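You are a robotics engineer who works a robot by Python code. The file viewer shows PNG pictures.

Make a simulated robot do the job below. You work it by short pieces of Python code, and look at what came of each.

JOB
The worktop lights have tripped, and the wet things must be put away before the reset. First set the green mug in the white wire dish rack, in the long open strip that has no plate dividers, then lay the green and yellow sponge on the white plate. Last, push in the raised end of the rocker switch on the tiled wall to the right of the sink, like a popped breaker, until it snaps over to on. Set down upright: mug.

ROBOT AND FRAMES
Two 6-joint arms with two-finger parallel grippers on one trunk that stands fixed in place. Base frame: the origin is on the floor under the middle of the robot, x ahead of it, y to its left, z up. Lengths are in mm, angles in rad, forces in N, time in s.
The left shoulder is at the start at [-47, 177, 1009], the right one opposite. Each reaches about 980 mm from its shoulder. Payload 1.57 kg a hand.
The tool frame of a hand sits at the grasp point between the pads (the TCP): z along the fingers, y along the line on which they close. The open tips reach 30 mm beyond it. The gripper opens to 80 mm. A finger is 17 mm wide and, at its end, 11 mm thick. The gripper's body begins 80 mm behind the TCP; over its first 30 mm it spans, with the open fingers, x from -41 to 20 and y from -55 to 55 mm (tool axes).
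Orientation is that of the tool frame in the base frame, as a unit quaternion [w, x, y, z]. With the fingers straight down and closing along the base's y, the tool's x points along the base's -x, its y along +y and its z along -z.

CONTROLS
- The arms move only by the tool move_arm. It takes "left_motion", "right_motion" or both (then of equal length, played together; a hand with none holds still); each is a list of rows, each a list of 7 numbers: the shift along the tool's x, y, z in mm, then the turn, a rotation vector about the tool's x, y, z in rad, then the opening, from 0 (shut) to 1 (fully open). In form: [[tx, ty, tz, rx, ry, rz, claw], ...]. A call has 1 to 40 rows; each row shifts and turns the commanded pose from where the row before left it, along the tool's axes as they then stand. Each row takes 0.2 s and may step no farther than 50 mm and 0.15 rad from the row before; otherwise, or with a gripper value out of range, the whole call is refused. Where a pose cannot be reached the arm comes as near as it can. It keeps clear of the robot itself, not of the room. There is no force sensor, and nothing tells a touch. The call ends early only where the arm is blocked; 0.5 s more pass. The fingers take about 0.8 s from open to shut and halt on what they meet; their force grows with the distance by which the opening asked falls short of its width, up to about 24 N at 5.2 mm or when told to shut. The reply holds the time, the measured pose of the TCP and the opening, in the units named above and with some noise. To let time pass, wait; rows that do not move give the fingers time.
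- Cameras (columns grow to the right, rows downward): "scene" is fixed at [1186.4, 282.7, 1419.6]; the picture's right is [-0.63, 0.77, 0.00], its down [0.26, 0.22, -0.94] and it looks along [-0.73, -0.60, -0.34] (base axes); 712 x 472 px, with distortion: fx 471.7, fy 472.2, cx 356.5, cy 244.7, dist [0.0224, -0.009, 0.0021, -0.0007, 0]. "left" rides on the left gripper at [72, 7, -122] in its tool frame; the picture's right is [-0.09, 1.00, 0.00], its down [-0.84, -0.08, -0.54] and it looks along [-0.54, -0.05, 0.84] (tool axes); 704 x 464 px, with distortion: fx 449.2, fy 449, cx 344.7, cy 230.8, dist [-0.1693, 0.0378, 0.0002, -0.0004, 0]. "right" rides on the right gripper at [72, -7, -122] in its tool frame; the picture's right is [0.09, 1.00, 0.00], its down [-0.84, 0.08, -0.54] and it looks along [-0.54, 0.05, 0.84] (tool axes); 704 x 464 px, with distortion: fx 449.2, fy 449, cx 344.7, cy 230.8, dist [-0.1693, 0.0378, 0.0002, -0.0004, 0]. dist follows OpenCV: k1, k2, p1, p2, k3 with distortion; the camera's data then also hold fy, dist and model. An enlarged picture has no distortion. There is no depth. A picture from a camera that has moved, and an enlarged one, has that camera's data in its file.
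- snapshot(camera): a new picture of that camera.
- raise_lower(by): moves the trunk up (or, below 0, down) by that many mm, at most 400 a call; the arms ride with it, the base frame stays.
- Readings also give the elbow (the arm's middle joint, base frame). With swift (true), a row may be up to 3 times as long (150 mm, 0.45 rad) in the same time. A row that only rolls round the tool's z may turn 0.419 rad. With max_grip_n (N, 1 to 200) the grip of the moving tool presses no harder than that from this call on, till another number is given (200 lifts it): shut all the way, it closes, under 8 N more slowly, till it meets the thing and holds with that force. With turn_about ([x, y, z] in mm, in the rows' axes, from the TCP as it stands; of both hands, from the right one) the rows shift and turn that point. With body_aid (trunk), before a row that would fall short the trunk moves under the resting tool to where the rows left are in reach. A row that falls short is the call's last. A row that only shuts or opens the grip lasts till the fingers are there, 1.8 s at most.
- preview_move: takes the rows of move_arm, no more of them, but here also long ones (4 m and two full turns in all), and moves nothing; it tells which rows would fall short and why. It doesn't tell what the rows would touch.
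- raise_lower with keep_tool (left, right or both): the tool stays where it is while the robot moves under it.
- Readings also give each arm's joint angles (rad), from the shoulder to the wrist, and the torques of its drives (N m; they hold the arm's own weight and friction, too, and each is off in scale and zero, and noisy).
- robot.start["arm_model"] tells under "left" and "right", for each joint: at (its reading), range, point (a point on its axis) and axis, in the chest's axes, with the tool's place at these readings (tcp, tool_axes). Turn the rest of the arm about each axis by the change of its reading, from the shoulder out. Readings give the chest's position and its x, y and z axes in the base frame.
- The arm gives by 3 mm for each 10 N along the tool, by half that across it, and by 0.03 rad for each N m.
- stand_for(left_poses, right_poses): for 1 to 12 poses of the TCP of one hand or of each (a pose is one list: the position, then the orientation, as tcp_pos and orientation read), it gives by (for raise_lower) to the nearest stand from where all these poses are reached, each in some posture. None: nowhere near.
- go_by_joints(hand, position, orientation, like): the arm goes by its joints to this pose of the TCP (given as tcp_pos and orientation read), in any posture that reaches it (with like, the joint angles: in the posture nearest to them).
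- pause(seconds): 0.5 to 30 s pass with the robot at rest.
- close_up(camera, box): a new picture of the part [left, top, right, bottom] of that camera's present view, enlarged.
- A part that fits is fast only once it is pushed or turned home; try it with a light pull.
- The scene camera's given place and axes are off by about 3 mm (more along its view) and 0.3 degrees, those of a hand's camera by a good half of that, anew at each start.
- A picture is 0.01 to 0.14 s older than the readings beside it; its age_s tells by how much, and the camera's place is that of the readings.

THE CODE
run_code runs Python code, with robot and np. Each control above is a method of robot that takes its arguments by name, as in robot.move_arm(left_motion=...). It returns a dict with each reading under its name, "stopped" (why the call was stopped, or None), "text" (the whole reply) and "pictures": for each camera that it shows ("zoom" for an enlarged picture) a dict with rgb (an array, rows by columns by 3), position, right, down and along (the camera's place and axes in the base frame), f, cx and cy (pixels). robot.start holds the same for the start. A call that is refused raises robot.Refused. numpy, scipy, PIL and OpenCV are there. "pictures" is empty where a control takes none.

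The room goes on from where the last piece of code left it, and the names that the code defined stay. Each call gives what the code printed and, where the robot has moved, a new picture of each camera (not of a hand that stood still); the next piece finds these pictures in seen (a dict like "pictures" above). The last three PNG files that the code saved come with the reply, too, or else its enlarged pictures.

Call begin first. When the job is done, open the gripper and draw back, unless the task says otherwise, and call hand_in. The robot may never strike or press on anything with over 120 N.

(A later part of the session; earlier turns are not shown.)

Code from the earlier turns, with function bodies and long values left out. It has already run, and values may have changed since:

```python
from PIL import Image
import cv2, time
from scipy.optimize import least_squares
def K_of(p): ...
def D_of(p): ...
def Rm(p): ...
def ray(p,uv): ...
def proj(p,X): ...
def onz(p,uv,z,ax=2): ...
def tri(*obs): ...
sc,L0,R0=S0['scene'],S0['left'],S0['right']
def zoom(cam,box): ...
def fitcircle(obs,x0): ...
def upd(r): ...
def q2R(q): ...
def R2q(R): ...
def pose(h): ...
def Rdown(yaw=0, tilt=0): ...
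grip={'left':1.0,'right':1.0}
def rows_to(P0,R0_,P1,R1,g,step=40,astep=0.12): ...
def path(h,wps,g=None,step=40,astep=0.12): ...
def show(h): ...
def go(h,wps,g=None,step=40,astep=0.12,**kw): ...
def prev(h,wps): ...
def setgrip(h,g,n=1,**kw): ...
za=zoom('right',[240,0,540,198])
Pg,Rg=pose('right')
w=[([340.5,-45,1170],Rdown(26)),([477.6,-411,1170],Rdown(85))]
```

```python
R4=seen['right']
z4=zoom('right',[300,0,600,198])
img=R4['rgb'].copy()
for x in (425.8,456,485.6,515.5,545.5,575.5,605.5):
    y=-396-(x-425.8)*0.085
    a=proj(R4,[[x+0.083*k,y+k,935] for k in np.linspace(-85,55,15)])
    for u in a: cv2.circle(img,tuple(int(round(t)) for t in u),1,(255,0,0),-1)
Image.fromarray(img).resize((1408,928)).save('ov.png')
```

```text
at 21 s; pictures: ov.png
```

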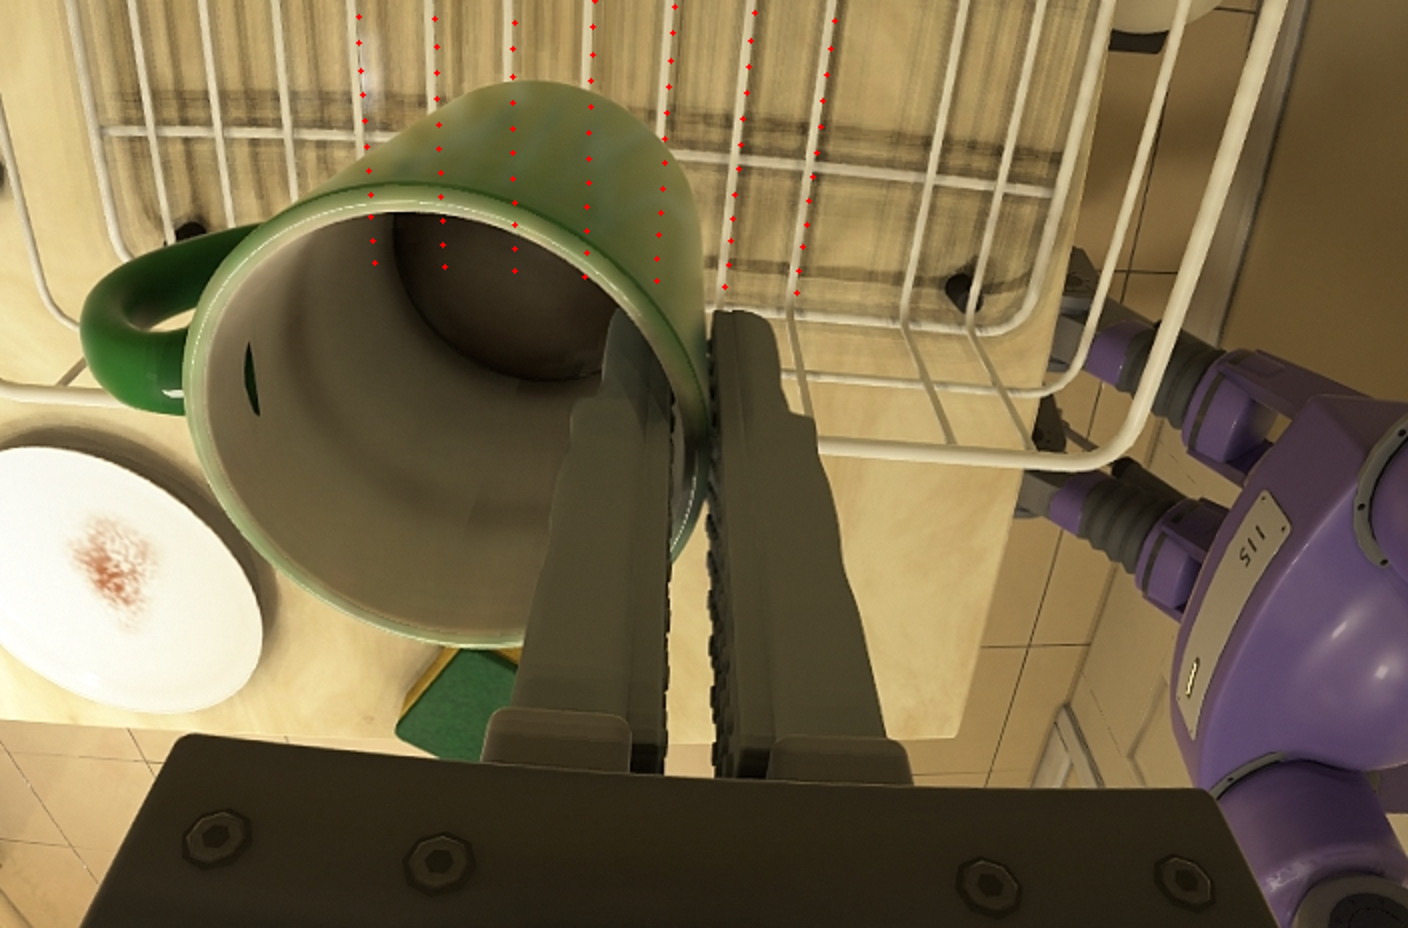

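```python
P,R=pose('right')
pts=[(91.5,190),(200,91),(120,123),(290,117),(345,183),(130,276),(245,323),(180,310)]
Q=np.array([onz(R4,uv,P[2]+11.5) for uv in pts])[:,:2]
s=least_squares(lambda x:np.linalg.norm(Q-x[:2],axis=1)-x[2],[515,-414,40]);print(s.x,s.fun,s.x[:2]-P[:2])
off=s.x[:2]-P[:2]
T=np.array([515.5,-413.5])-off; print(T)
r=go('right',[([*T,1100],Rdown(85))],step=20)
r=go('right',[([*T,1038],Rdown(85))],step=15)
zz=zoom('scene',[240,220,380,330])
```

```text
[ 512.7   -415.362   39.379] [-0.021  0.196  0.135  0.018 -0.335 -0.38   0.409 -0.022] [36.    -3.662]
[ 479.5   -409.838]
right t 22.5 [ 480.9 -408.9 1099.2] z [ 0.004  0.004 -1.   ] y [-0.997  0.078 -0.004] w 5.7 q [0.449, 0.375, 0.0, 1.389, 0.059, 1.454, -1.944] tq [1.8, -21.09, 0.22, -10.44, 0.04, -0.21, -0.04] elb [106.5, -231.6, 1312.8] chest [-76.7, -0.2, 1012.0]
right t 23.9 [ 478.9 -409.5 1039.5] z [ 0.002  0.004 -1.   ] y [-0.996  0.088 -0.001] w 5.7 q [0.445, 0.374, 0.0, 1.583, 0.059, 1.457, -1.932] tq [1.12, -20.07, 0.16, -10.39, -0.05, -0.13, 0.03] elb [106.5, -231.6, 1312.8] chest [-76.7, -0.2, 1012.0]
at 24 s; pictures: scene, right, 051_zoom.png
```

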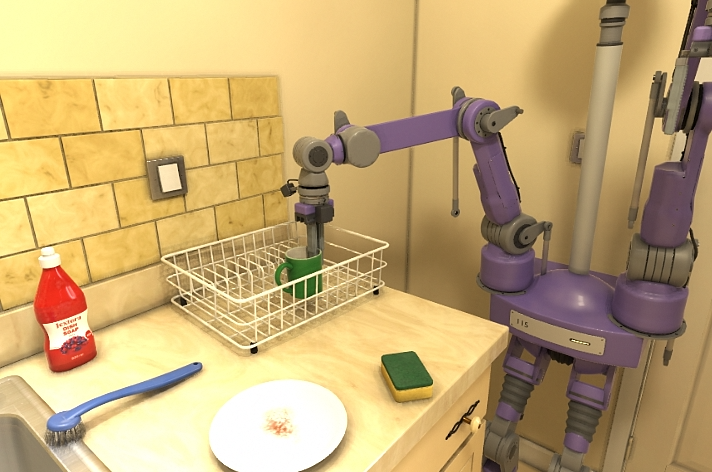

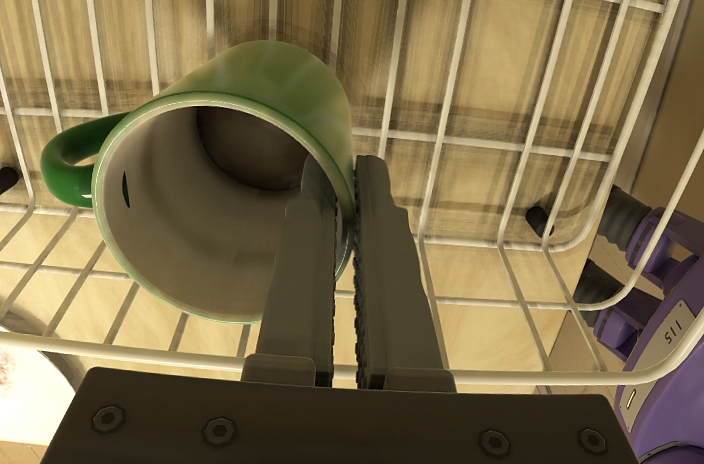

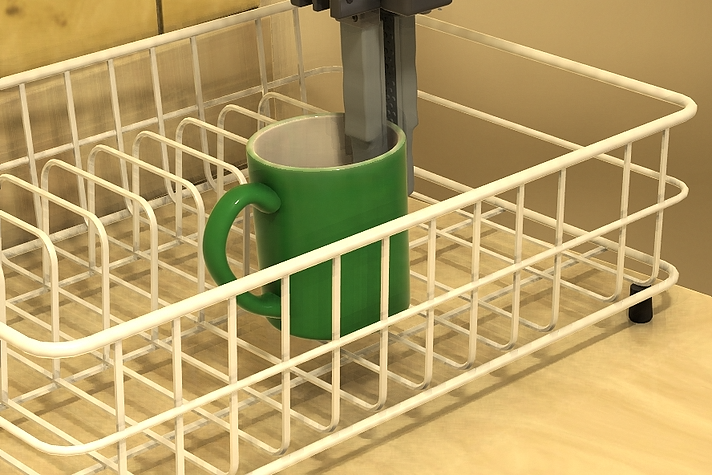

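```python
R5=seen['right']
print(tri((R4,(464,88.5)),(R5,(526,147)),(za,(372,21))),tri((R4,(405,82)),(R5,(440,138.5)),(za,(347,146))))
def nudge(h,d,n=1,g=None):
    P,R=pose(h); t=R.inv().apply(np.array(d,float)/n); g=grip[h] if g is None else g
    r=upd(robot.move_arm(**{h+'_motion':[[*map(float,t),0,0,0,g]]*n}))
    if r['stopped']: print('STOPPED',r['stopped'])
    show(h); return r
nudge('right',[0,0,-9],2)
for i in range(3): nudge('right',[0,0,-3])
zz=zoom('scene',[260,235,350,310])
```

```text
(array([ 377.633, -391.839,  935.839]), [1.3, 1.1, 1.6]) (array([ 426.622, -395.642,  936.497]), [1.0, 1.0, 0.8])
right t 24.7 [ 479.1 -409.8 1029.8] z [ 0.002  0.004 -1.   ] y [-0.996  0.088 -0.001] w 5.7 q [0.445, 0.379, 0.0, 1.609, 0.059, 1.457, -1.932] tq [1.26, -20.92, 0.15, -10.21, -0.05, -0.21, 0.03] elb [105.4, -228.4, 1310.6] chest [-76.9, -0.1, 1012.0]
right t 25.3 [ 477.9 -409.1 1026.9] z [ 0.002  0.004 -1.   ] y [-0.996  0.088 -0.001] w 5.7 q [0.445, 0.38, 0.0, 1.616, 0.059, 1.457, -1.932] tq [1.51, -20.19, 0.22, -10.14, -0.04, -0.17, -0.01] elb [105.4, -228.4, 1310.6] chest [-76.8, -0.2, 1012.0]
right t 25.8 [ 478.8 -409.5 1025.2] z [ 0.002  0.004 -1.   ] y [-0.996  0.088 -0.001] w 5.7 q [0.445, 0.382, 0.0, 1.627, 0.059, 1.457, -1.932] tq [1.53, -20.23, 0.12, -10.24, -0.04, -0.18, 0.03] elb [107.4, -229.8, 1308.5] chest [-76.8, -0.2, 1012.0]
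right t 26.3 [ 478.8 -409.3 1021.5] z [ 0.002  0.004 -1.   ] y [-0.996  0.088 -0.001] w 5.7 q [0.445, 0.382, 0.0, 1.634, 0.059, 1.456, -1.932] tq [1.49, -20.65, 0.11, -9.82, -0.03, -0.07, -0.01] elb [107.4, -229.8, 1308.5] chest [-76.8, -0.1, 1012.0]
at 26 s; pictures: scene, right, 057_zoom.png
```

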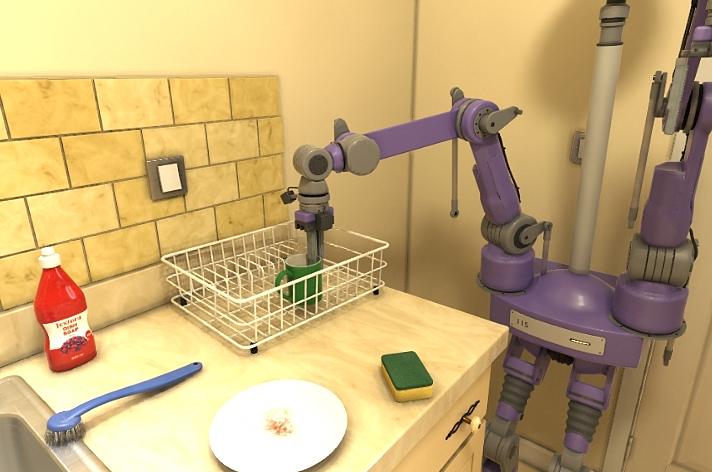

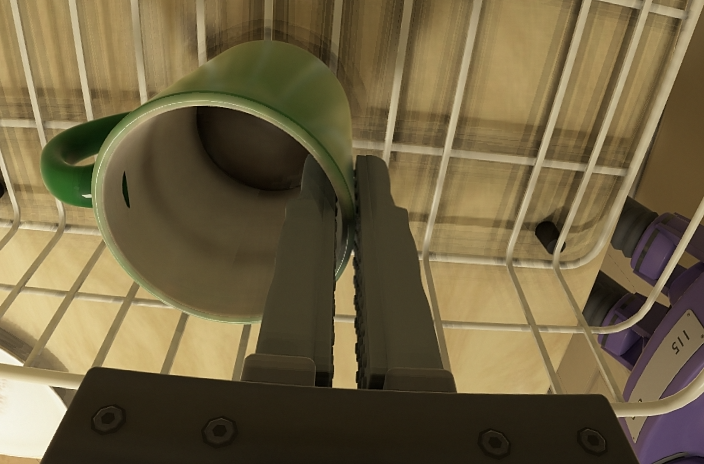

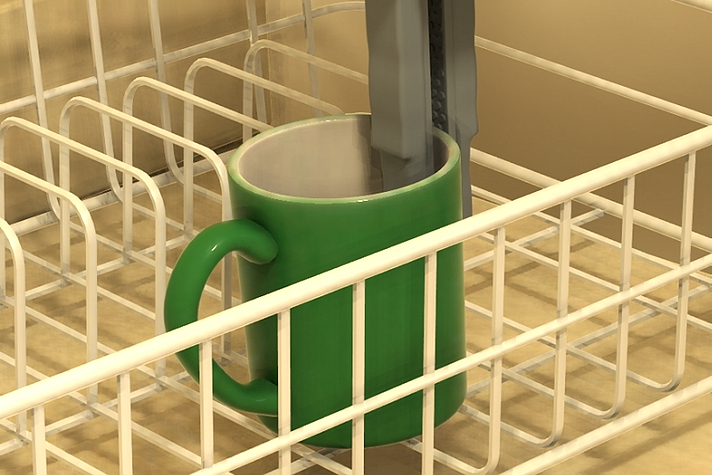

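```python
nudge('right',[0,0,-1.5])
r=upd(robot.move_arm(right_motion=[[0,0,0,0,0,0,g] for g in (0.06,0.11,0.16,0.22,0.3,0.36,0.36)])); grip['right']=0.36; show('right')
zz=zoom('scene',[260,235,350,310])
```

```text
right t 26.7 [ 478.5 -409.2 1021.2] z [ 0.004  0.001 -1.   ] y [-0.996  0.086 -0.004] w 5.7 q [0.445, 0.38, 0.0, 1.637, 0.059, 1.452, -1.932] tq [1.69, -19.83, 0.13, -8.52, 0.1, -0.27, -0.04] elb [109.1, -231.4, 1310.5] chest [-77.1, 0.1, 1012.1]
right t 28.7 [ 479.2 -410.  1019.3] z [-0.    -0.003 -1.   ] y [-0.996  0.092 -0.   ] w 29.0 q [0.442, 0.384, 0.0, 1.641, 0.054, 1.456, -1.923] tq [1.4, -20.13, 0.26, -9.22, -0.09, -0.05, 0.02] elb [107.7, -234.1, 1309.6] chest [-77.0, 0.0, 1012.0]
at 29 s; pictures: scene, right, 061_zoom.png
```

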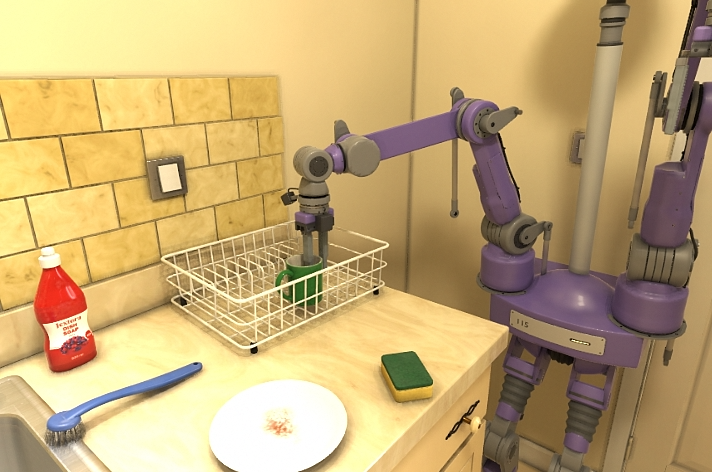

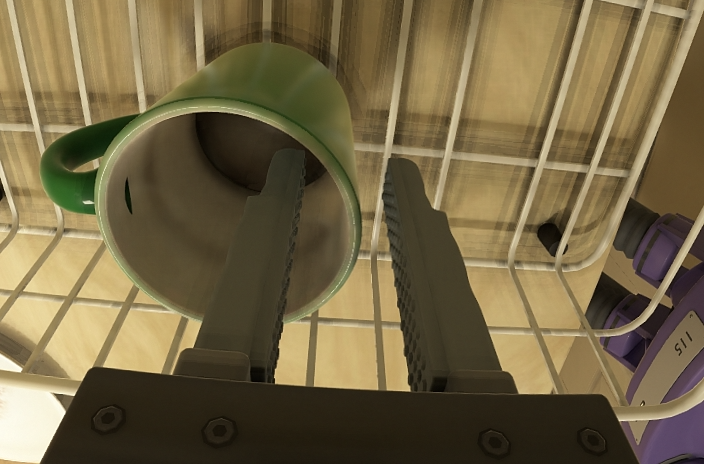

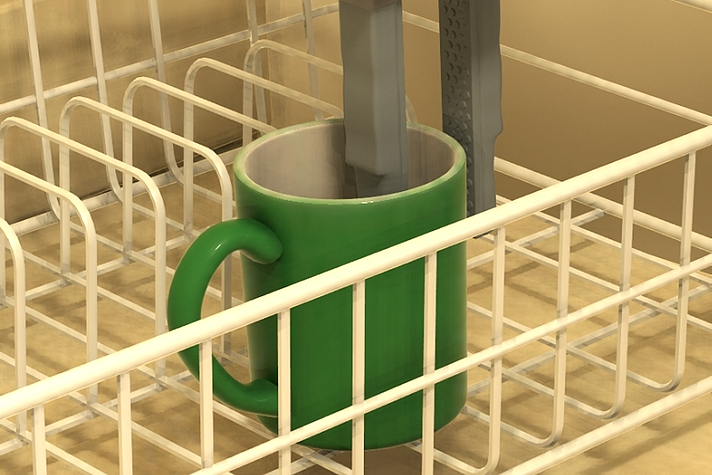

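```python
P,R=pose('right')
r=go('right',[(P+[0,0,70],Rdown(85))],step=18)
r=go('right',[(P+[0,0,170],Rdown(85))],step=35)
for tilt in (0,20,30,40,50):
    a=[600,-87.5,948]+R2q(Rdown(52,tilt)); b=[816,-168,958]+R2q(Rdown(0,tilt)); c=[816,-168,1040]+R2q(Rdown(0,tilt))
    print(tilt,robot.stand_for(right_poses=[a])['text'],'|',robot.stand_for(right_poses=[a,b,c])['text'])
```

```text
right t 30.0 [ 478.7 -409.6 1090.2] z [-0.    -0.003 -1.   ] y [-0.996  0.092 -0.   ] w 29.0 q [0.45, 0.365, 0.0, 1.428, 0.054, 1.456, -1.932] tq [1.46, -20.15, 0.26, -9.04, -0.06, -0.09, 0.03] elb [100.4, -230.9, 1313.9] chest [-77.0, 0.0, 1012.0]
right t 31.1 [ 479.6 -410.  1188.7] z [-0.004  0.004 -1.   ] y [-0.997  0.083  0.004] w 29.0 q [0.463, 0.459, 0.0, 1.056, 0.059, 1.464, -1.953] tq [1.56, -21.21, 0.14, -8.39, -0.05, -0.14, 0.03] elb [124.1, -245.0, 1297.6] chest [-77.0, 0.0, 1012.0]
0 by: 0.0 | by: None
20 by: 0.0 | by: None
30 by: 0.0 | by: None
40 by: 0.0 | by: None
50 by: 0.0 | by: 0.0
at 31 s; pictures: scene, right
```

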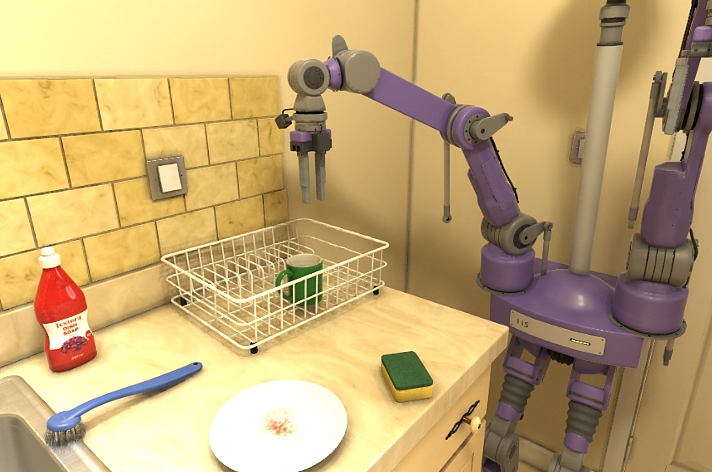

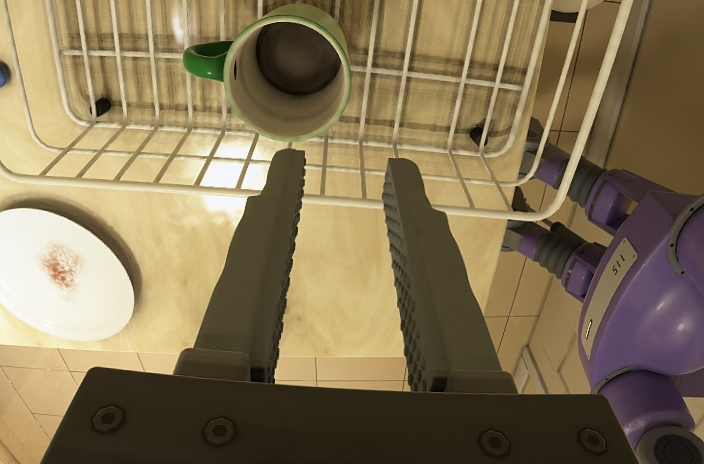

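```python
for tilt in (35,40,45,50,55):
  for x in (790,805):
    out=[]
    for z in (950,1000):
      b=[x,-168,z]+R2q(Rdown(0,tilt))
      out.append(robot.stand_for(right_poses=[b])['text'])
    print(tilt,x,out)
prev('right',[([520,-200,1150],Rdown(52,20)),([560,-140,1030],Rdown(52,47)),([593,-96,945],None),([593,-96,1020],None),([700,-168,1010],Rdown(0,47)),([803,-168,990],None),([803,-168,950],None)])
```

```text
35 790 ['by: None', 'by: None']
35 805 ['by: None', 'by: None']
40 790 ['by: 0.0', 'by: 0.0']
40 805 ['by: 0.0', 'by: None']
45 790 ['by: 0.0', 'by: 0.0']
45 805 ['by: 0.0', 'by: 0.0']
50 790 ['by: 0.0', 'by: 0.0']
50 805 ['by: 0.0', 'by: 0.0']
55 790 ['by: 0.0', 'by: 0.0']
55 805 ['by: 0.0', 'by: 0.0']
every row is in reach
at 31 s; pictures: scene
```

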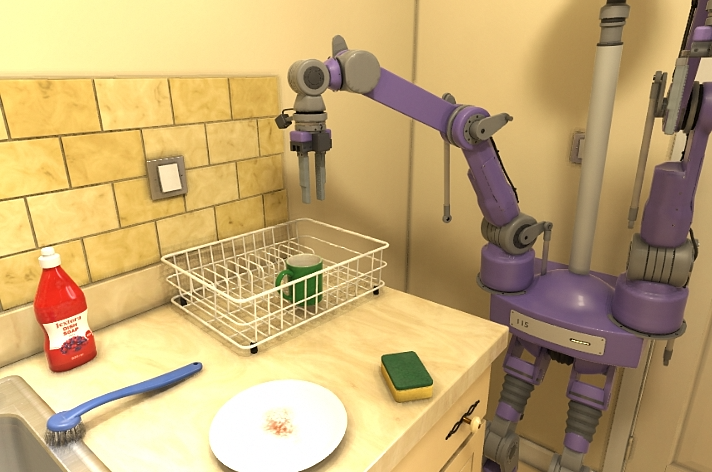

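```python
r=go('right',[([560,-180,1160],Rdown(52,20)),([590,-100,1030],Rdown(52,45))],g=1.0,step=30,astep=0.1)
```

```text
right t 34.5 [ 591.8 -100.  1031.9] z [ 0.441  0.557 -0.704] y [-0.787  0.617 -0.006] w 80.0 q [0.089, 0.325, 0.0, 1.827, 0.752, 1.077, -1.239] tq [0.6, -19.78, 0.19, -8.86, 0.44, -0.19, 0.04] elb [102.6, -183.8, 1318.9] chest [-77.0, 0.0, 1012.0]
at 34 s; pictures: scene, right
```

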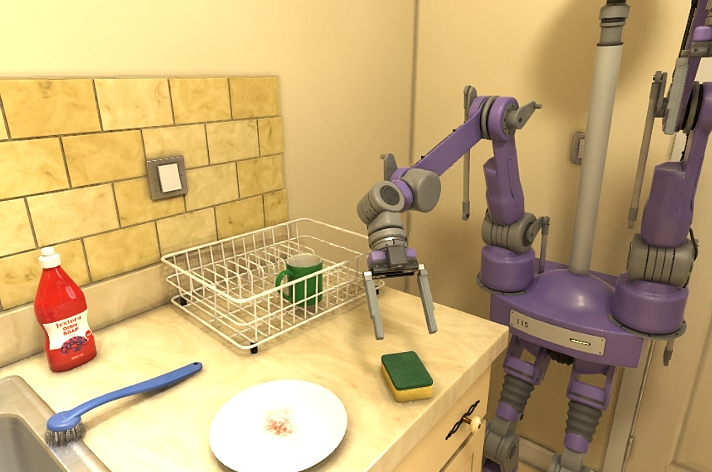

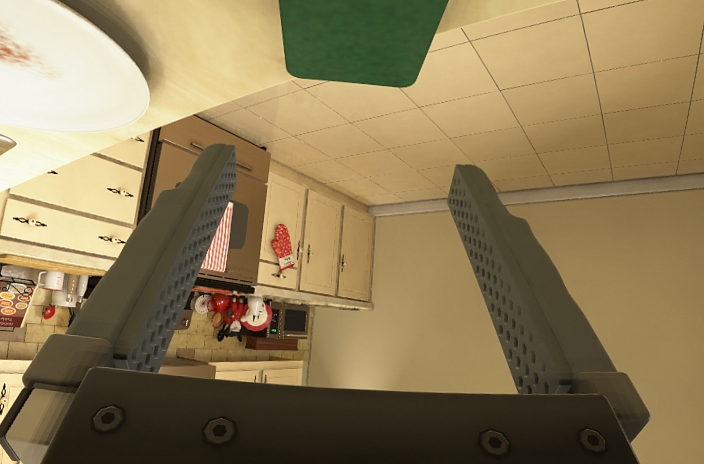

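```python
R6=seen['right']
print([onz(R6,uv,943) for uv in [(286,76),(413,88),(279,0),(447,0)]])
r=go('right',[([592,-98,985],Rdown(52,45))],step=15)
R7=r['pictures'].get('right') or robot.snapshot(camera='right')['pictures']['right']
zz=zoom('scene',[340,280,490,410])
```

```text
[array([657.585, -65.976, 943.   ]), array([605.214, -25.489, 943.   ]), array([ 621.541, -111.448,  943.   ]), array([563.929, -79.605, 943.   ])]
right t 35.6 [590.2 -98.  983. ] z [ 0.433  0.557 -0.709] y [-0.786  0.618  0.006] w 80.0 q [0.084, 0.389, 0.0, 1.953, 0.747, 1.084, -1.227] tq [0.79, -19.54, 0.11, -9.02, 0.45, -0.19, 0.01] elb [119.5, -190.3, 1306.6] chest [-77.0, 0.0, 1012.0]
at 36 s; pictures: scene, right, 102_zoom.png
```

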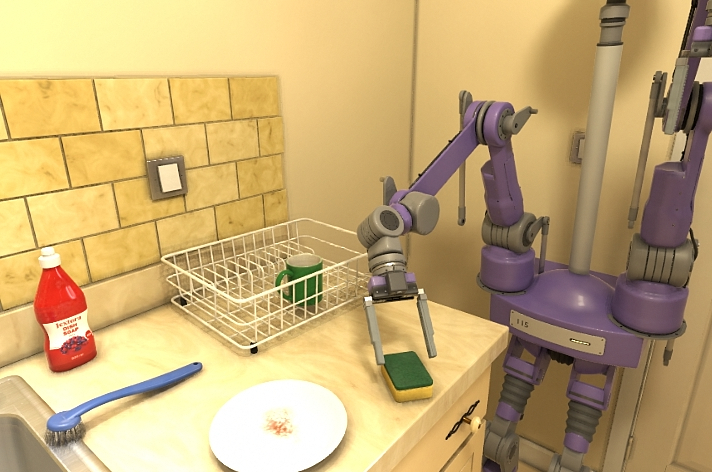

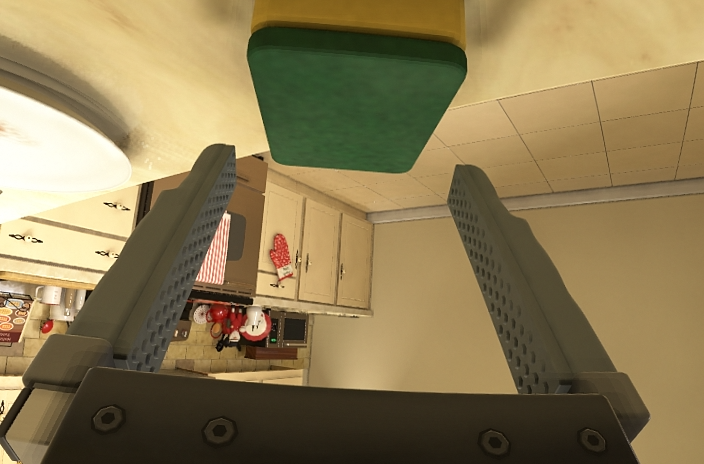

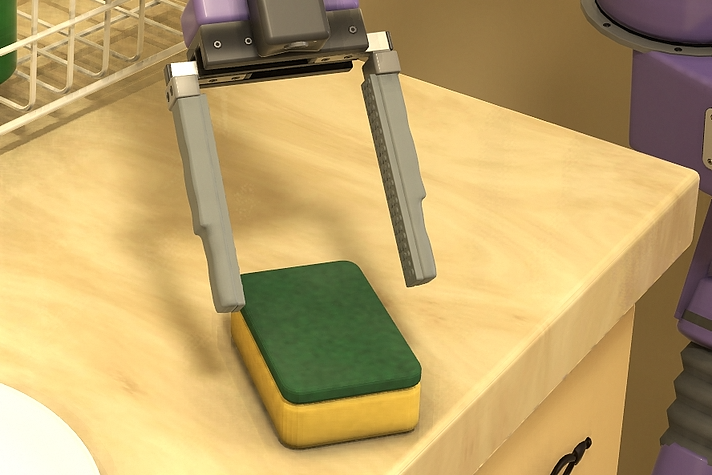

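```python
print(tri((R6,(290,76)),(R7,(276,164))),tri((R6,(408,87)),(R7,(404,173))))
u=np.array([np.cos(np.radians(52)),np.sin(np.radians(52)),0]); v=np.array([-u[1],u[0],0])
P,R=pose('right')
for z in (941,944,947):
  print(z,[((onz(R7,uv,z)-P)@u).round(1).item() for uv in [(350,34),(340,171)]],[((onz(R7,uv,z)-P)@v).round(1).item() for uv in [(248,62),(269,150),(466,76),(414,166)]])
```

```text
(array([649.936, -69.99 , 947.572]), [0.6, 0.6]) (array([603.048, -33.689, 947.325]), [0.7, 0.7])
941 [-31.5, 80.1] [-33.0, -33.1, 35.4, 36.2]
944 [-35.5, 71.8] [-31.9, -32.1, 33.8, 34.6]
947 [-39.5, 63.6] [-30.9, -31.1, 32.2, 32.9]
at 36 s; pictures: none, as the robot has not moved
```

```python
T=P+3*u+0.8*v; T[2]=946
r=go('right',[(T,Rdown(52,45))],step=10)
r=setgrip('right',0.0,max_grip_n=9)
r=upd(robot.pause(seconds=0.5)); show('right')
Ps,Rs=pose('right')
zz=zoom('scene',[340,300,470,410])
```

```text
right t 36.9 [589.6 -95.4 946.9] z [ 0.436  0.554 -0.71 ] y [-0.787  0.617 -0.002] w 80.0 q [0.077, 0.443, 0.0, 2.054, 0.74, 1.073, -1.223] tq [0.31, -20.62, 0.12, -8.17, 0.43, -0.41, 0.05] elb [139.8, -189.6, 1301.0] chest [-76.9, 0.0, 1012.0]
right t 40.4 [589.3 -95.7 947.4] z [ 0.434  0.558 -0.708] y [-0.791  0.611 -0.004] w 50.7 q [0.079, 0.442, 0.0, 2.053, 0.744, 1.075, -1.229] tq [0.79, -19.71, 0.33, -7.36, 0.34, -0.18, -0.04] elb [139.8, -189.6, 1301.0] chest [-77.0, 0.0, 1012.0]
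right t 40.9 [589.1 -95.7 947.4] z [ 0.435  0.557 -0.708] y [-0.79   0.613 -0.003] w 49.1 q [0.079, 0.442, 0.0, 2.054, 0.745, 1.073, -1.23] tq [0.73, -19.38, 0.1, -7.38, 0.34, -0.14, -0.01] elb [139.8, -189.6, 1301.0] chest [-77.0, 0.0, 1012.0]
at 41 s; pictures: scene, right, 107_zoom.png
```

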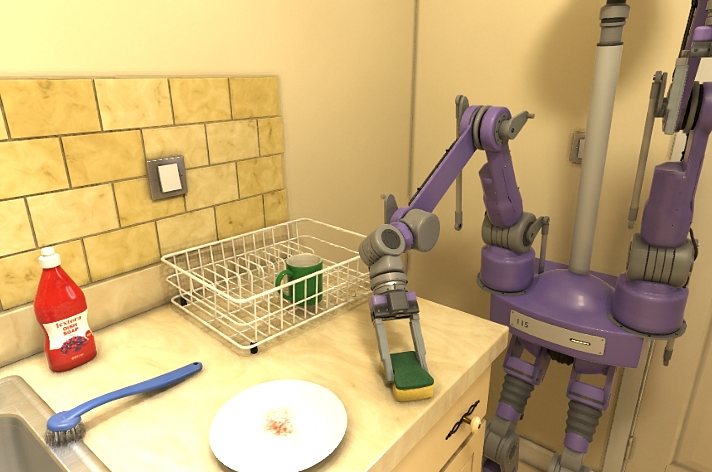

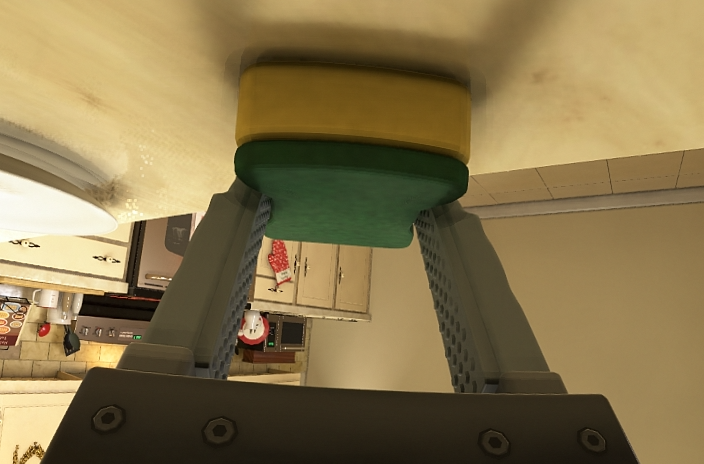

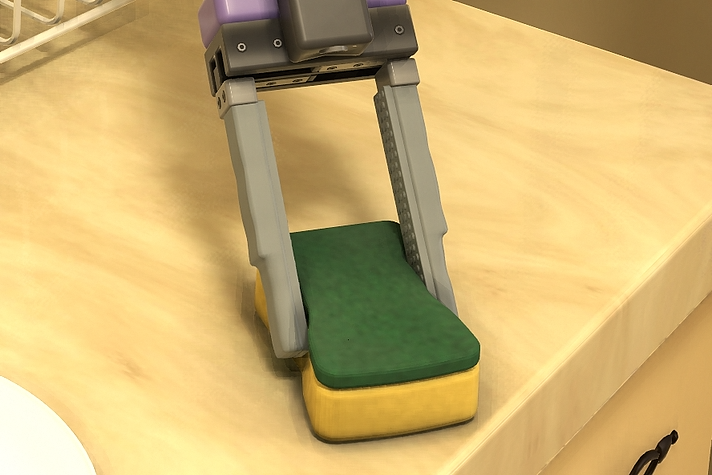

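```python
r=setgrip('right',0.66,n=2)
r=go('right',[(Ps+[0,0,60],Rdown(52,45))],step=15)
zz=zoom('scene',[340,280,470,410])
```

```text
right t 41.8 [589.3 -95.6 947.2] z [ 0.437  0.556 -0.707] y [-0.79   0.613 -0.006] w 53.5 q [0.079, 0.442, 0.0, 2.054, 0.745, 1.073, -1.23] tq [0.57, -19.9, 0.34, -7.91, 0.39, -0.21, 0.01] elb [139.8, -189.6, 1301.0] chest [-77.0, 0.0, 1012.0]
right t 43.2 [ 591.2  -94.8 1007.7] z [ 0.431  0.561 -0.707] y [-0.79   0.613  0.004] w 53.4 q [0.082, 0.356, 0.0, 1.89, 0.749, 1.082, -1.229] tq [0.78, -19.55, 0.09, -8.51, 0.61, -0.32, -0.04] elb [112.4, -183.8, 1313.6] chest [-77.0, 0.0, 1012.0]
at 43 s; pictures: scene, right, 111_zoom.png
```

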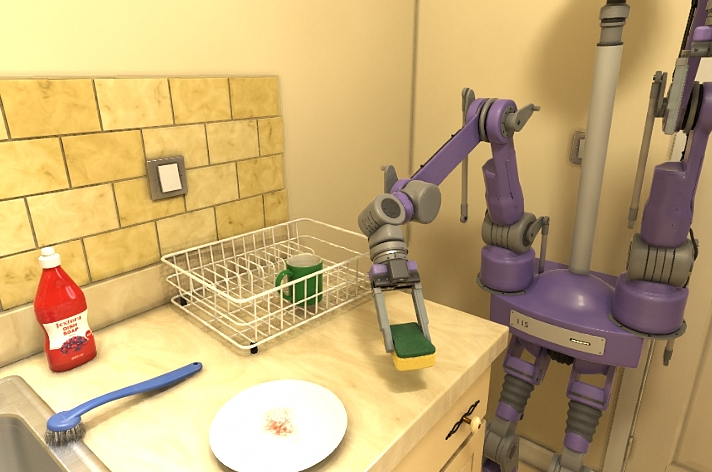

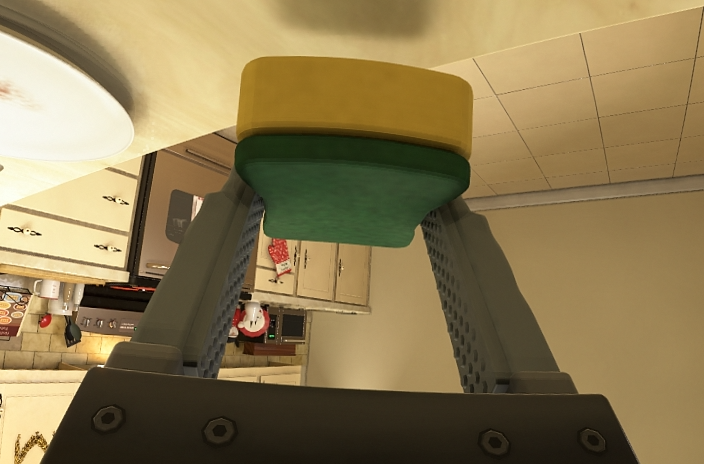

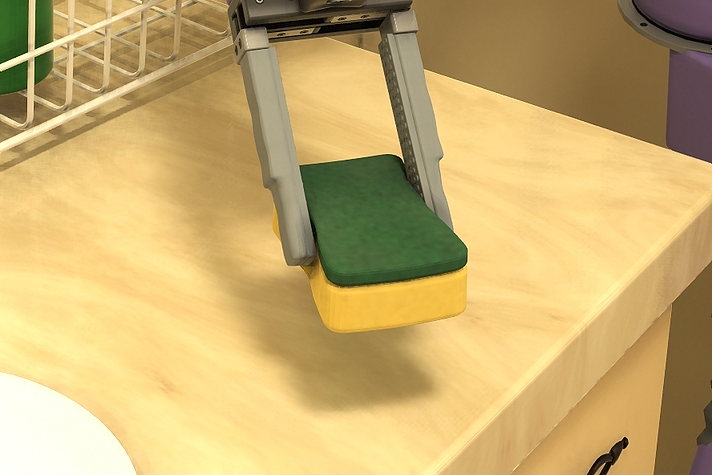

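```python
print(tri((R4,(56,281)),(sc,(279,423)),(L0,(289,347))))
w=[([700,-150,1005],Rdown(20,45)),([803,-168,992],Rdown(0,45))]
prev('right',w+[([803,-168,954],None)])
r=go('right',w,step=22,astep=0.09)
zz=zoom('scene',[195,340,375,472])
```

```text
(array([ 809.667, -176.47 ,  920.259]), [1.2, 1.6, 2.2])
every row is in reach
right t 46.1 [ 802.9 -170.3  993.4] z [ 0.707 -0.001 -0.707] y [0.002 1.    0.001] w 53.2 q [-0.01, 0.834, 0.0, 1.581, -0.016, 0.658, 0.019] tq [0.03, -27.59, 0.23, -9.84, -0.13, -0.72, 0.03] elb [236.8, -174.9, 1205.1] chest [-76.9, 0.0, 1012.0]
at 46 s; pictures: scene, right, 115_zoom.png
```

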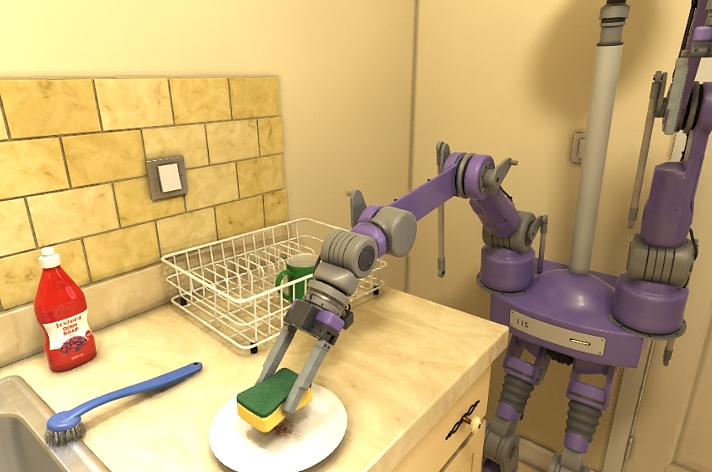

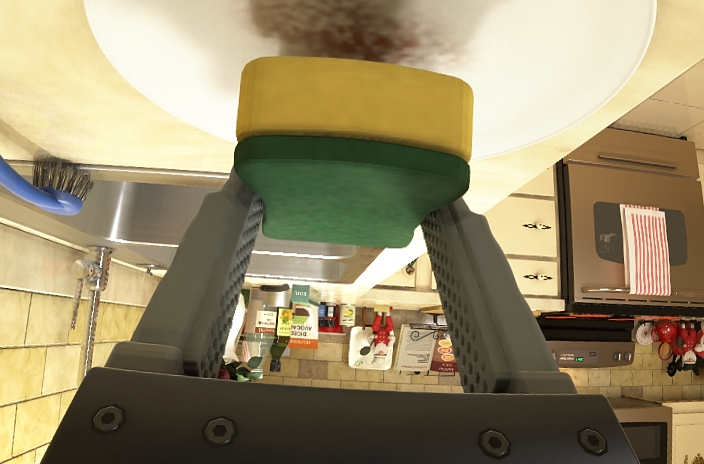

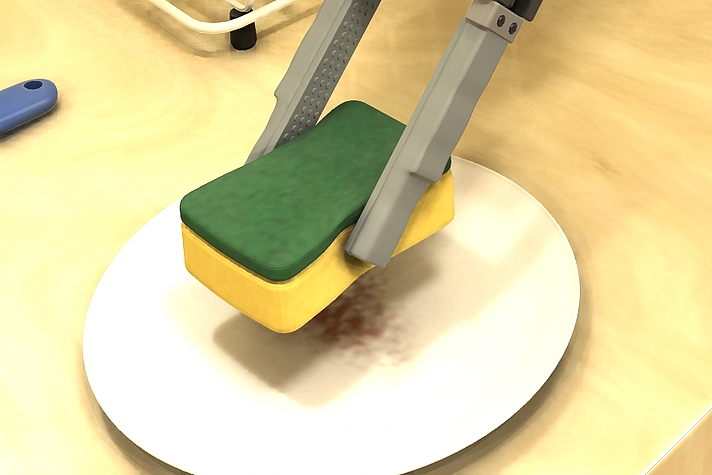

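```python
r=go('right',[([803,-168,964],Rdown(0,45))],step=10)
r=go('right',[([803,-168,955.5],Rdown(0,45))],step=4)
zz=zoom('scene',[205,360,355,472])
```

```text
right t 47.1 [ 804.9 -167.7  962.7] z [ 0.707  0.002 -0.707] y [-0.001  1.     0.002] w 53.2 q [-0.014, 0.86, 0.0, 1.658, -0.019, 0.656, 0.024] tq [0.53, -28.04, 0.15, -9.94, -0.07, -0.7, 0.0] elb [239.7, -171.4, 1194.9] chest [-76.9, 0.0, 1012.0]
right t 47.8 [ 802.5 -167.3  954.2] z [ 0.707  0.002 -0.707] y [-0.001  1.     0.002] w 53.8 q [-0.014, 0.86, 0.0, 1.679, -0.021, 0.656, 0.026] tq [0.59, -27.1, 0.24, -9.7, -0.08, -0.65, 0.01] elb [239.1, -169.9, 1199.6] chest [-77.0, 0.0, 1012.0]
at 48 s; pictures: scene, right, 119_zoom.png
```

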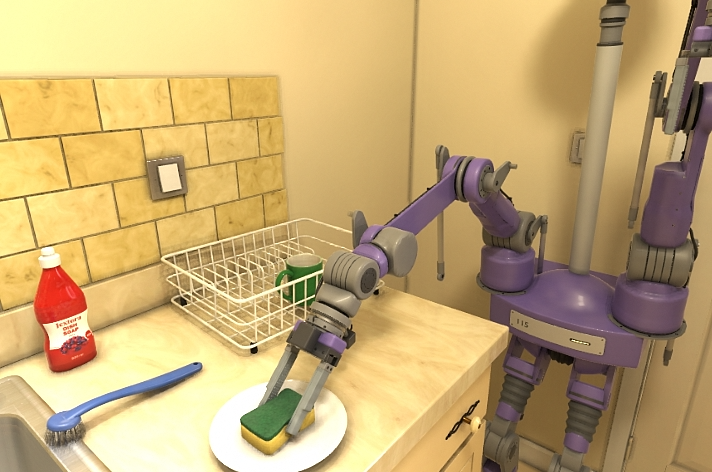

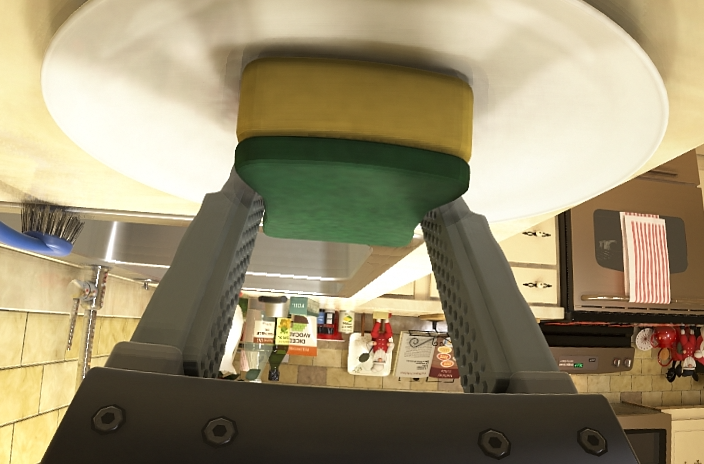

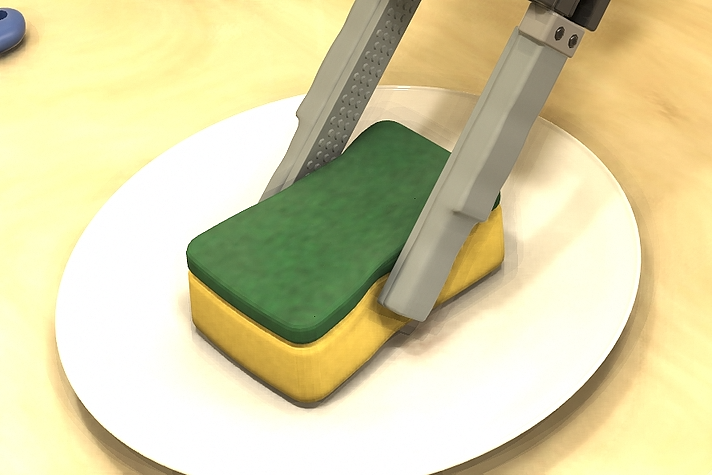

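```python
r=upd(robot.move_arm(right_motion=[[0,0,0,0,0,0,g] for g in (0.72,0.78,0.85,0.92,1.0,1.0,1.0)])); grip['right']=1.0; show('right')
r=go('right',[([780,-168,1005],Rdown(0,45))],step=14)
r=go('right',[([680,-168,1100],Rdown(0,45))],step=35)
zz=zoom('scene',[205,360,355,472])
```

```text
right t 50.2 [ 802.6 -167.2  954. ] z [ 0.707  0.    -0.707] y [0. 1. 0.] w 79.8 q [-0.014, 0.86, 0.0, 1.679, -0.021, 0.658, 0.026] tq [0.46, -27.55, 0.21, -9.8, -0.08, -0.75, 0.02] elb [239.1, -169.9, 1199.6] chest [-77.0, 0.0, 1012.0]
right t 51.4 [ 777.5 -167.6 1007. ] z [ 0.707  0.    -0.707] y [0. 1. 0.] w 79.8 q [-0.016, 0.73, 0.0, 1.63, -0.021, 0.658, 0.026] tq [0.64, -25.95, 0.06, -9.66, -0.05, -0.77, -0.04] elb [213.0, -173.8, 1234.9] chest [-77.2, 0.0, 1012.0]
right t 52.7 [ 679.4 -168.6 1099.1] z [ 0.709 -0.002 -0.705] y [ 0.001  1.    -0.002] w 79.8 q [-0.017, 0.351, 0.0, 1.592, -0.024, 0.658, 0.03] tq [0.65, -20.62, 0.09, -9.76, 0.0, -0.78, -0.04] elb [112.0, -175.1, 1313.9] chest [-77.0, 0.0, 1012.0]
at 53 s; pictures: scene, right, 124_zoom.png
```

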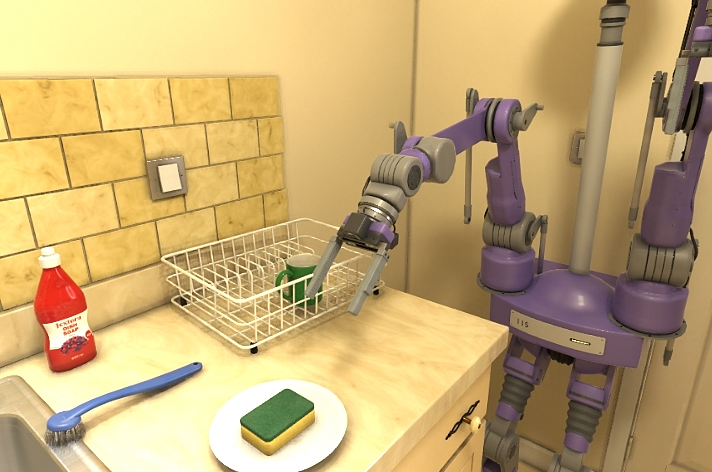

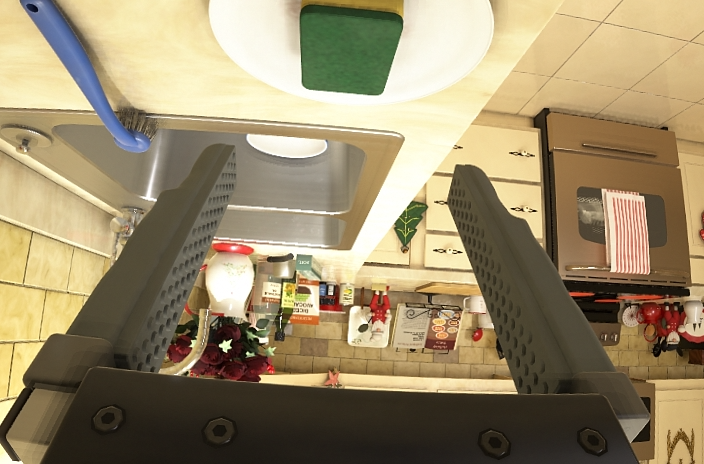

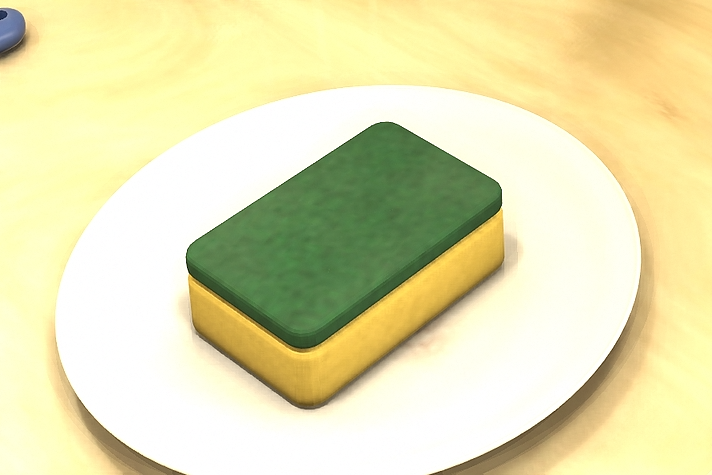

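```python
for y in (-660,-680,-700): print(onz(sc,(169,178),y,1))
print(tri((sc,(289,218)),(R0,(17,76))))
for yaw,tilt in [(-90,90),(-70,90),(-60,90),(-45,90),(-90,70),(-70,70),(-60,70),(-45,70),(-60,60)]:
    print(yaw,tilt,robot.stand_for(right_poses=[[640,-650,1200]+R2q(Rdown(yaw,tilt))])['text'])
zsw=zoom('scene',[130,140,210,215])
```

```text
[ 667.012 -660.    1209.07 ]
[ 655.992 -680.    1204.603]
[ 644.973 -700.    1200.136]
(array([ 299.018, -689.868, 1025.693]), [5.1, 5.1])
-90 90 by: None
-70 90 by: 0.0
-60 90 by: 0.0
-45 90 by: 0.0
-90 70 by: None
-70 70 by: None
-60 70 by: 0.0
-45 70 by: 0.0
-60 60 by: None
at 53 s; pictures: scene, 135_zoom.png
```

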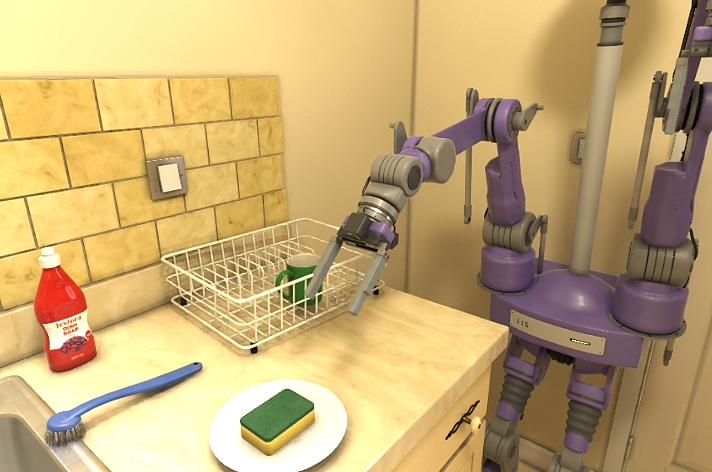

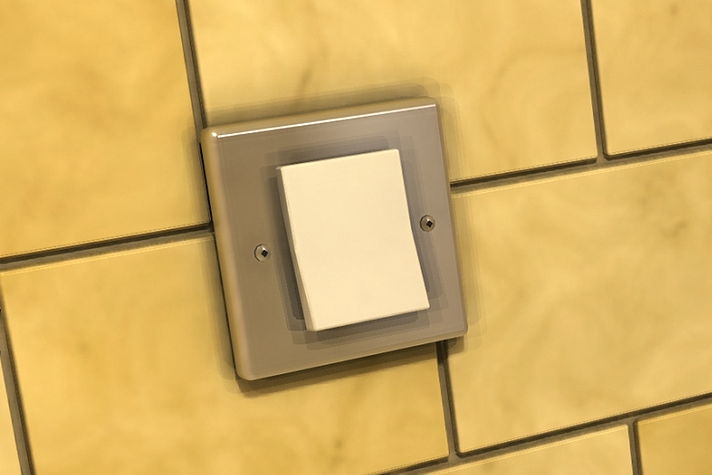

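```python
w=[([620,-200,1200],Rdown(-10,55)),([560,-540,1200],Rdown(-50,65))]
prev('right',w)
r=go('right',w,step=35,astep=0.1)
R8=r['pictures'].get('right') or robot.snapshot(camera='right')['pictures']['right']
c=proj(R8,[650,-690,1202])[0]; print(c)
```

```text
every row is in reach
right t 56.0 [ 562.  -539.5 1202.5] z [ 0.583 -0.692 -0.425] y [ 0.764  0.645 -0.003] w 79.8 q [0.445, 0.211, 0.0, 1.538, -0.796, 0.522, 0.967] tq [1.06, -17.97, 0.18, -10.06, -0.53, -0.47, 0.05] elb [59.2, -210.0, 1335.8] chest [-77.0, 0.2, 1012.0]
[293.173 187.523]
at 56 s; pictures: scene, right
```

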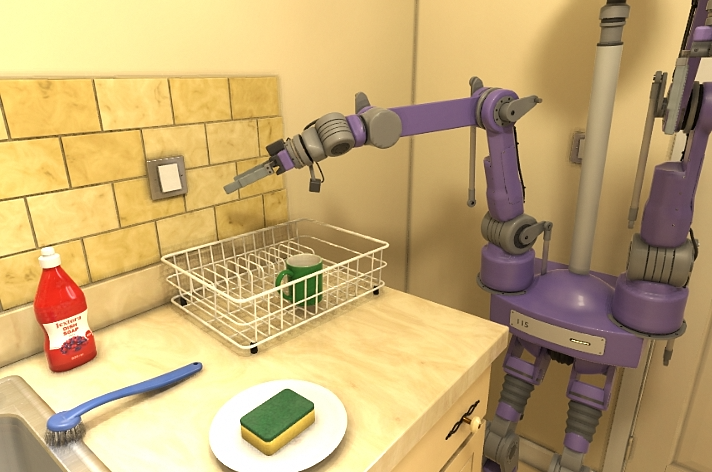

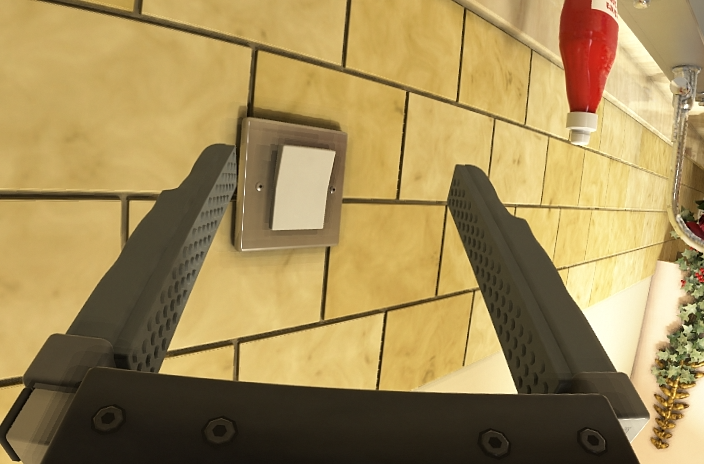

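```python
z8=zoom('right',[180,105,410,260])
```

```text
at 56 s; pictures: 141_zoom.png
```

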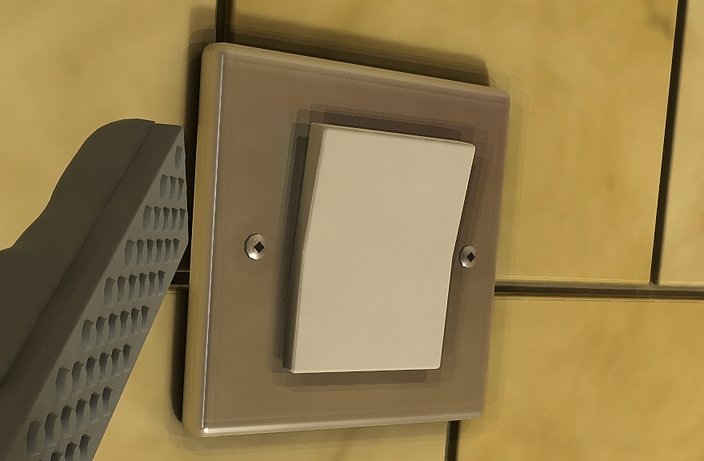

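```python
for n,a,b in [('bot near',(325,126),(429,307)),('bot far',(475,145),(314,331)),('top near',(294,373),(399,150)),('top far',(440,369),(282,167)),('screw near',(258,247),(428,224)),('screw far',(470,257),(263,253)),('mid near',(303,250),(412,230)),('plate top near',(205,432),(436,104)),('plate top far',(481,415),(216,136))]:
    print(n,tri((z8,a),(zsw,b)))
```

```text
bot near (array([ 630.796, -677.724, 1175.629]), [1.4, 1.4])
bot far (array([ 674.713, -677.462, 1175.451]), [1.2, 1.2])
top near (array([ 631.062, -683.894, 1231.249]), [0.8, 0.8])
top far (array([ 674.584, -683.766, 1231.428]), [0.9, 0.9])
screw near (array([ 621.608, -687.343, 1203.063]), [0.9, 0.9])
screw far (array([ 684.064, -686.665, 1203.059]), [1.0, 1.0])
mid near (array([ 630.622, -682.819, 1202.979]), [0.9, 0.9])
plate top near (array([ 611.812, -688.845, 1244.607]), [0.4, 0.4])
plate top far (array([ 693.678, -687.903, 1244.484]), [0.5, 0.5])
at 56 s; pictures: none, as the robot has not moved
```

```python
for yaw in (-75,-70,-65):
    Rp=Rdown(yaw,90); zt=Rp.apply([0,0,1]); T=np.array([657,-675,1186])-30*zt
    print(yaw,T); prev('right',[(T+[-20,60,0],Rp),(T+[0,25,0],None),(T+[0,-15,0],None)])
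```

```text
-75 [ 649.235 -646.022 1186.   ]
every row is in reach
-70 [ 646.739 -646.809 1186.   ]
every row is in reach
-65 [ 644.321 -647.811 1186.   ]
every row is in reach
at 56 s; pictures: scene
```

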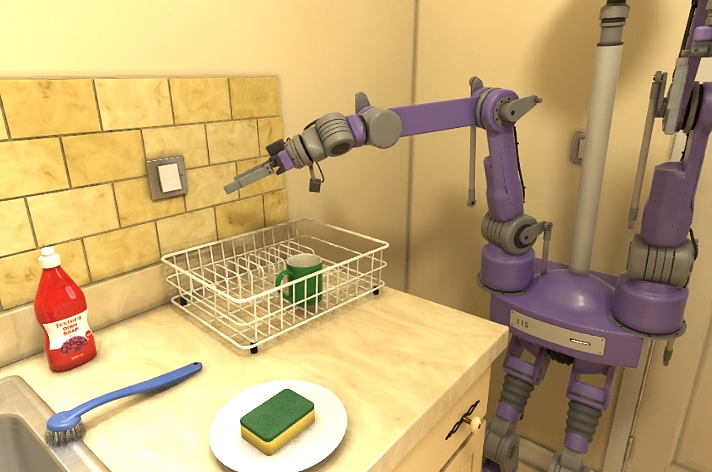

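```python
Rp=Rdown(-72,90); zt=Rp.apply([0,0,1]); T=np.array([656,-675,1186])-30*zt
r=setgrip('right',0.0,max_grip_n=200)
r=go('right',[(T+[-20,65,0],Rp)],step=25,astep=0.08)
r=go('right',[(T+[0,25,0],Rp)],step=12)
zz=zoom('scene',[130,135,250,215])
```

```text
right t 57.2 [ 562.1 -539.7 1202.2] z [ 0.581 -0.695 -0.424] y [ 0.766  0.643 -0.003] w 0.1 q [0.445, 0.211, 0.0, 1.538, -0.796, 0.522, 0.969] tq [1.5, -17.95, 0.28, -10.06, -0.43, -0.54, 0.01] elb [59.2, -210.0, 1335.8] chest [-77.0, 0.0, 1012.0]
right t 59.2 [ 627.5 -580.3 1185. ] z [ 0.305 -0.952  0.005] y [ 0.952  0.305 -0.002] w 0.1 q [0.325, 0.606, 0.0, 1.67, -1.625, 0.939, 1.723] tq [1.3, -24.89, 0.26, -9.54, -0.97, 0.2, 0.03] elb [174.1, -236.7, 1265.5] chest [-76.7, -0.2, 1012.0]
right t 60.4 [ 645.7 -621.5 1183.5] z [ 0.313 -0.95  -0.004] y [ 0.95   0.313 -0.004] w 0.1 q [0.377, 0.714, 0.0, 1.583, -1.616, 0.878, 1.716] tq [1.62, -25.85, 0.21, -9.72, -0.97, 0.02, 0.05] elb [193.8, -257.8, 1239.3] chest [-76.8, -0.2, 1012.0]
at 60 s; pictures: scene, right, 149_zoom.png
```

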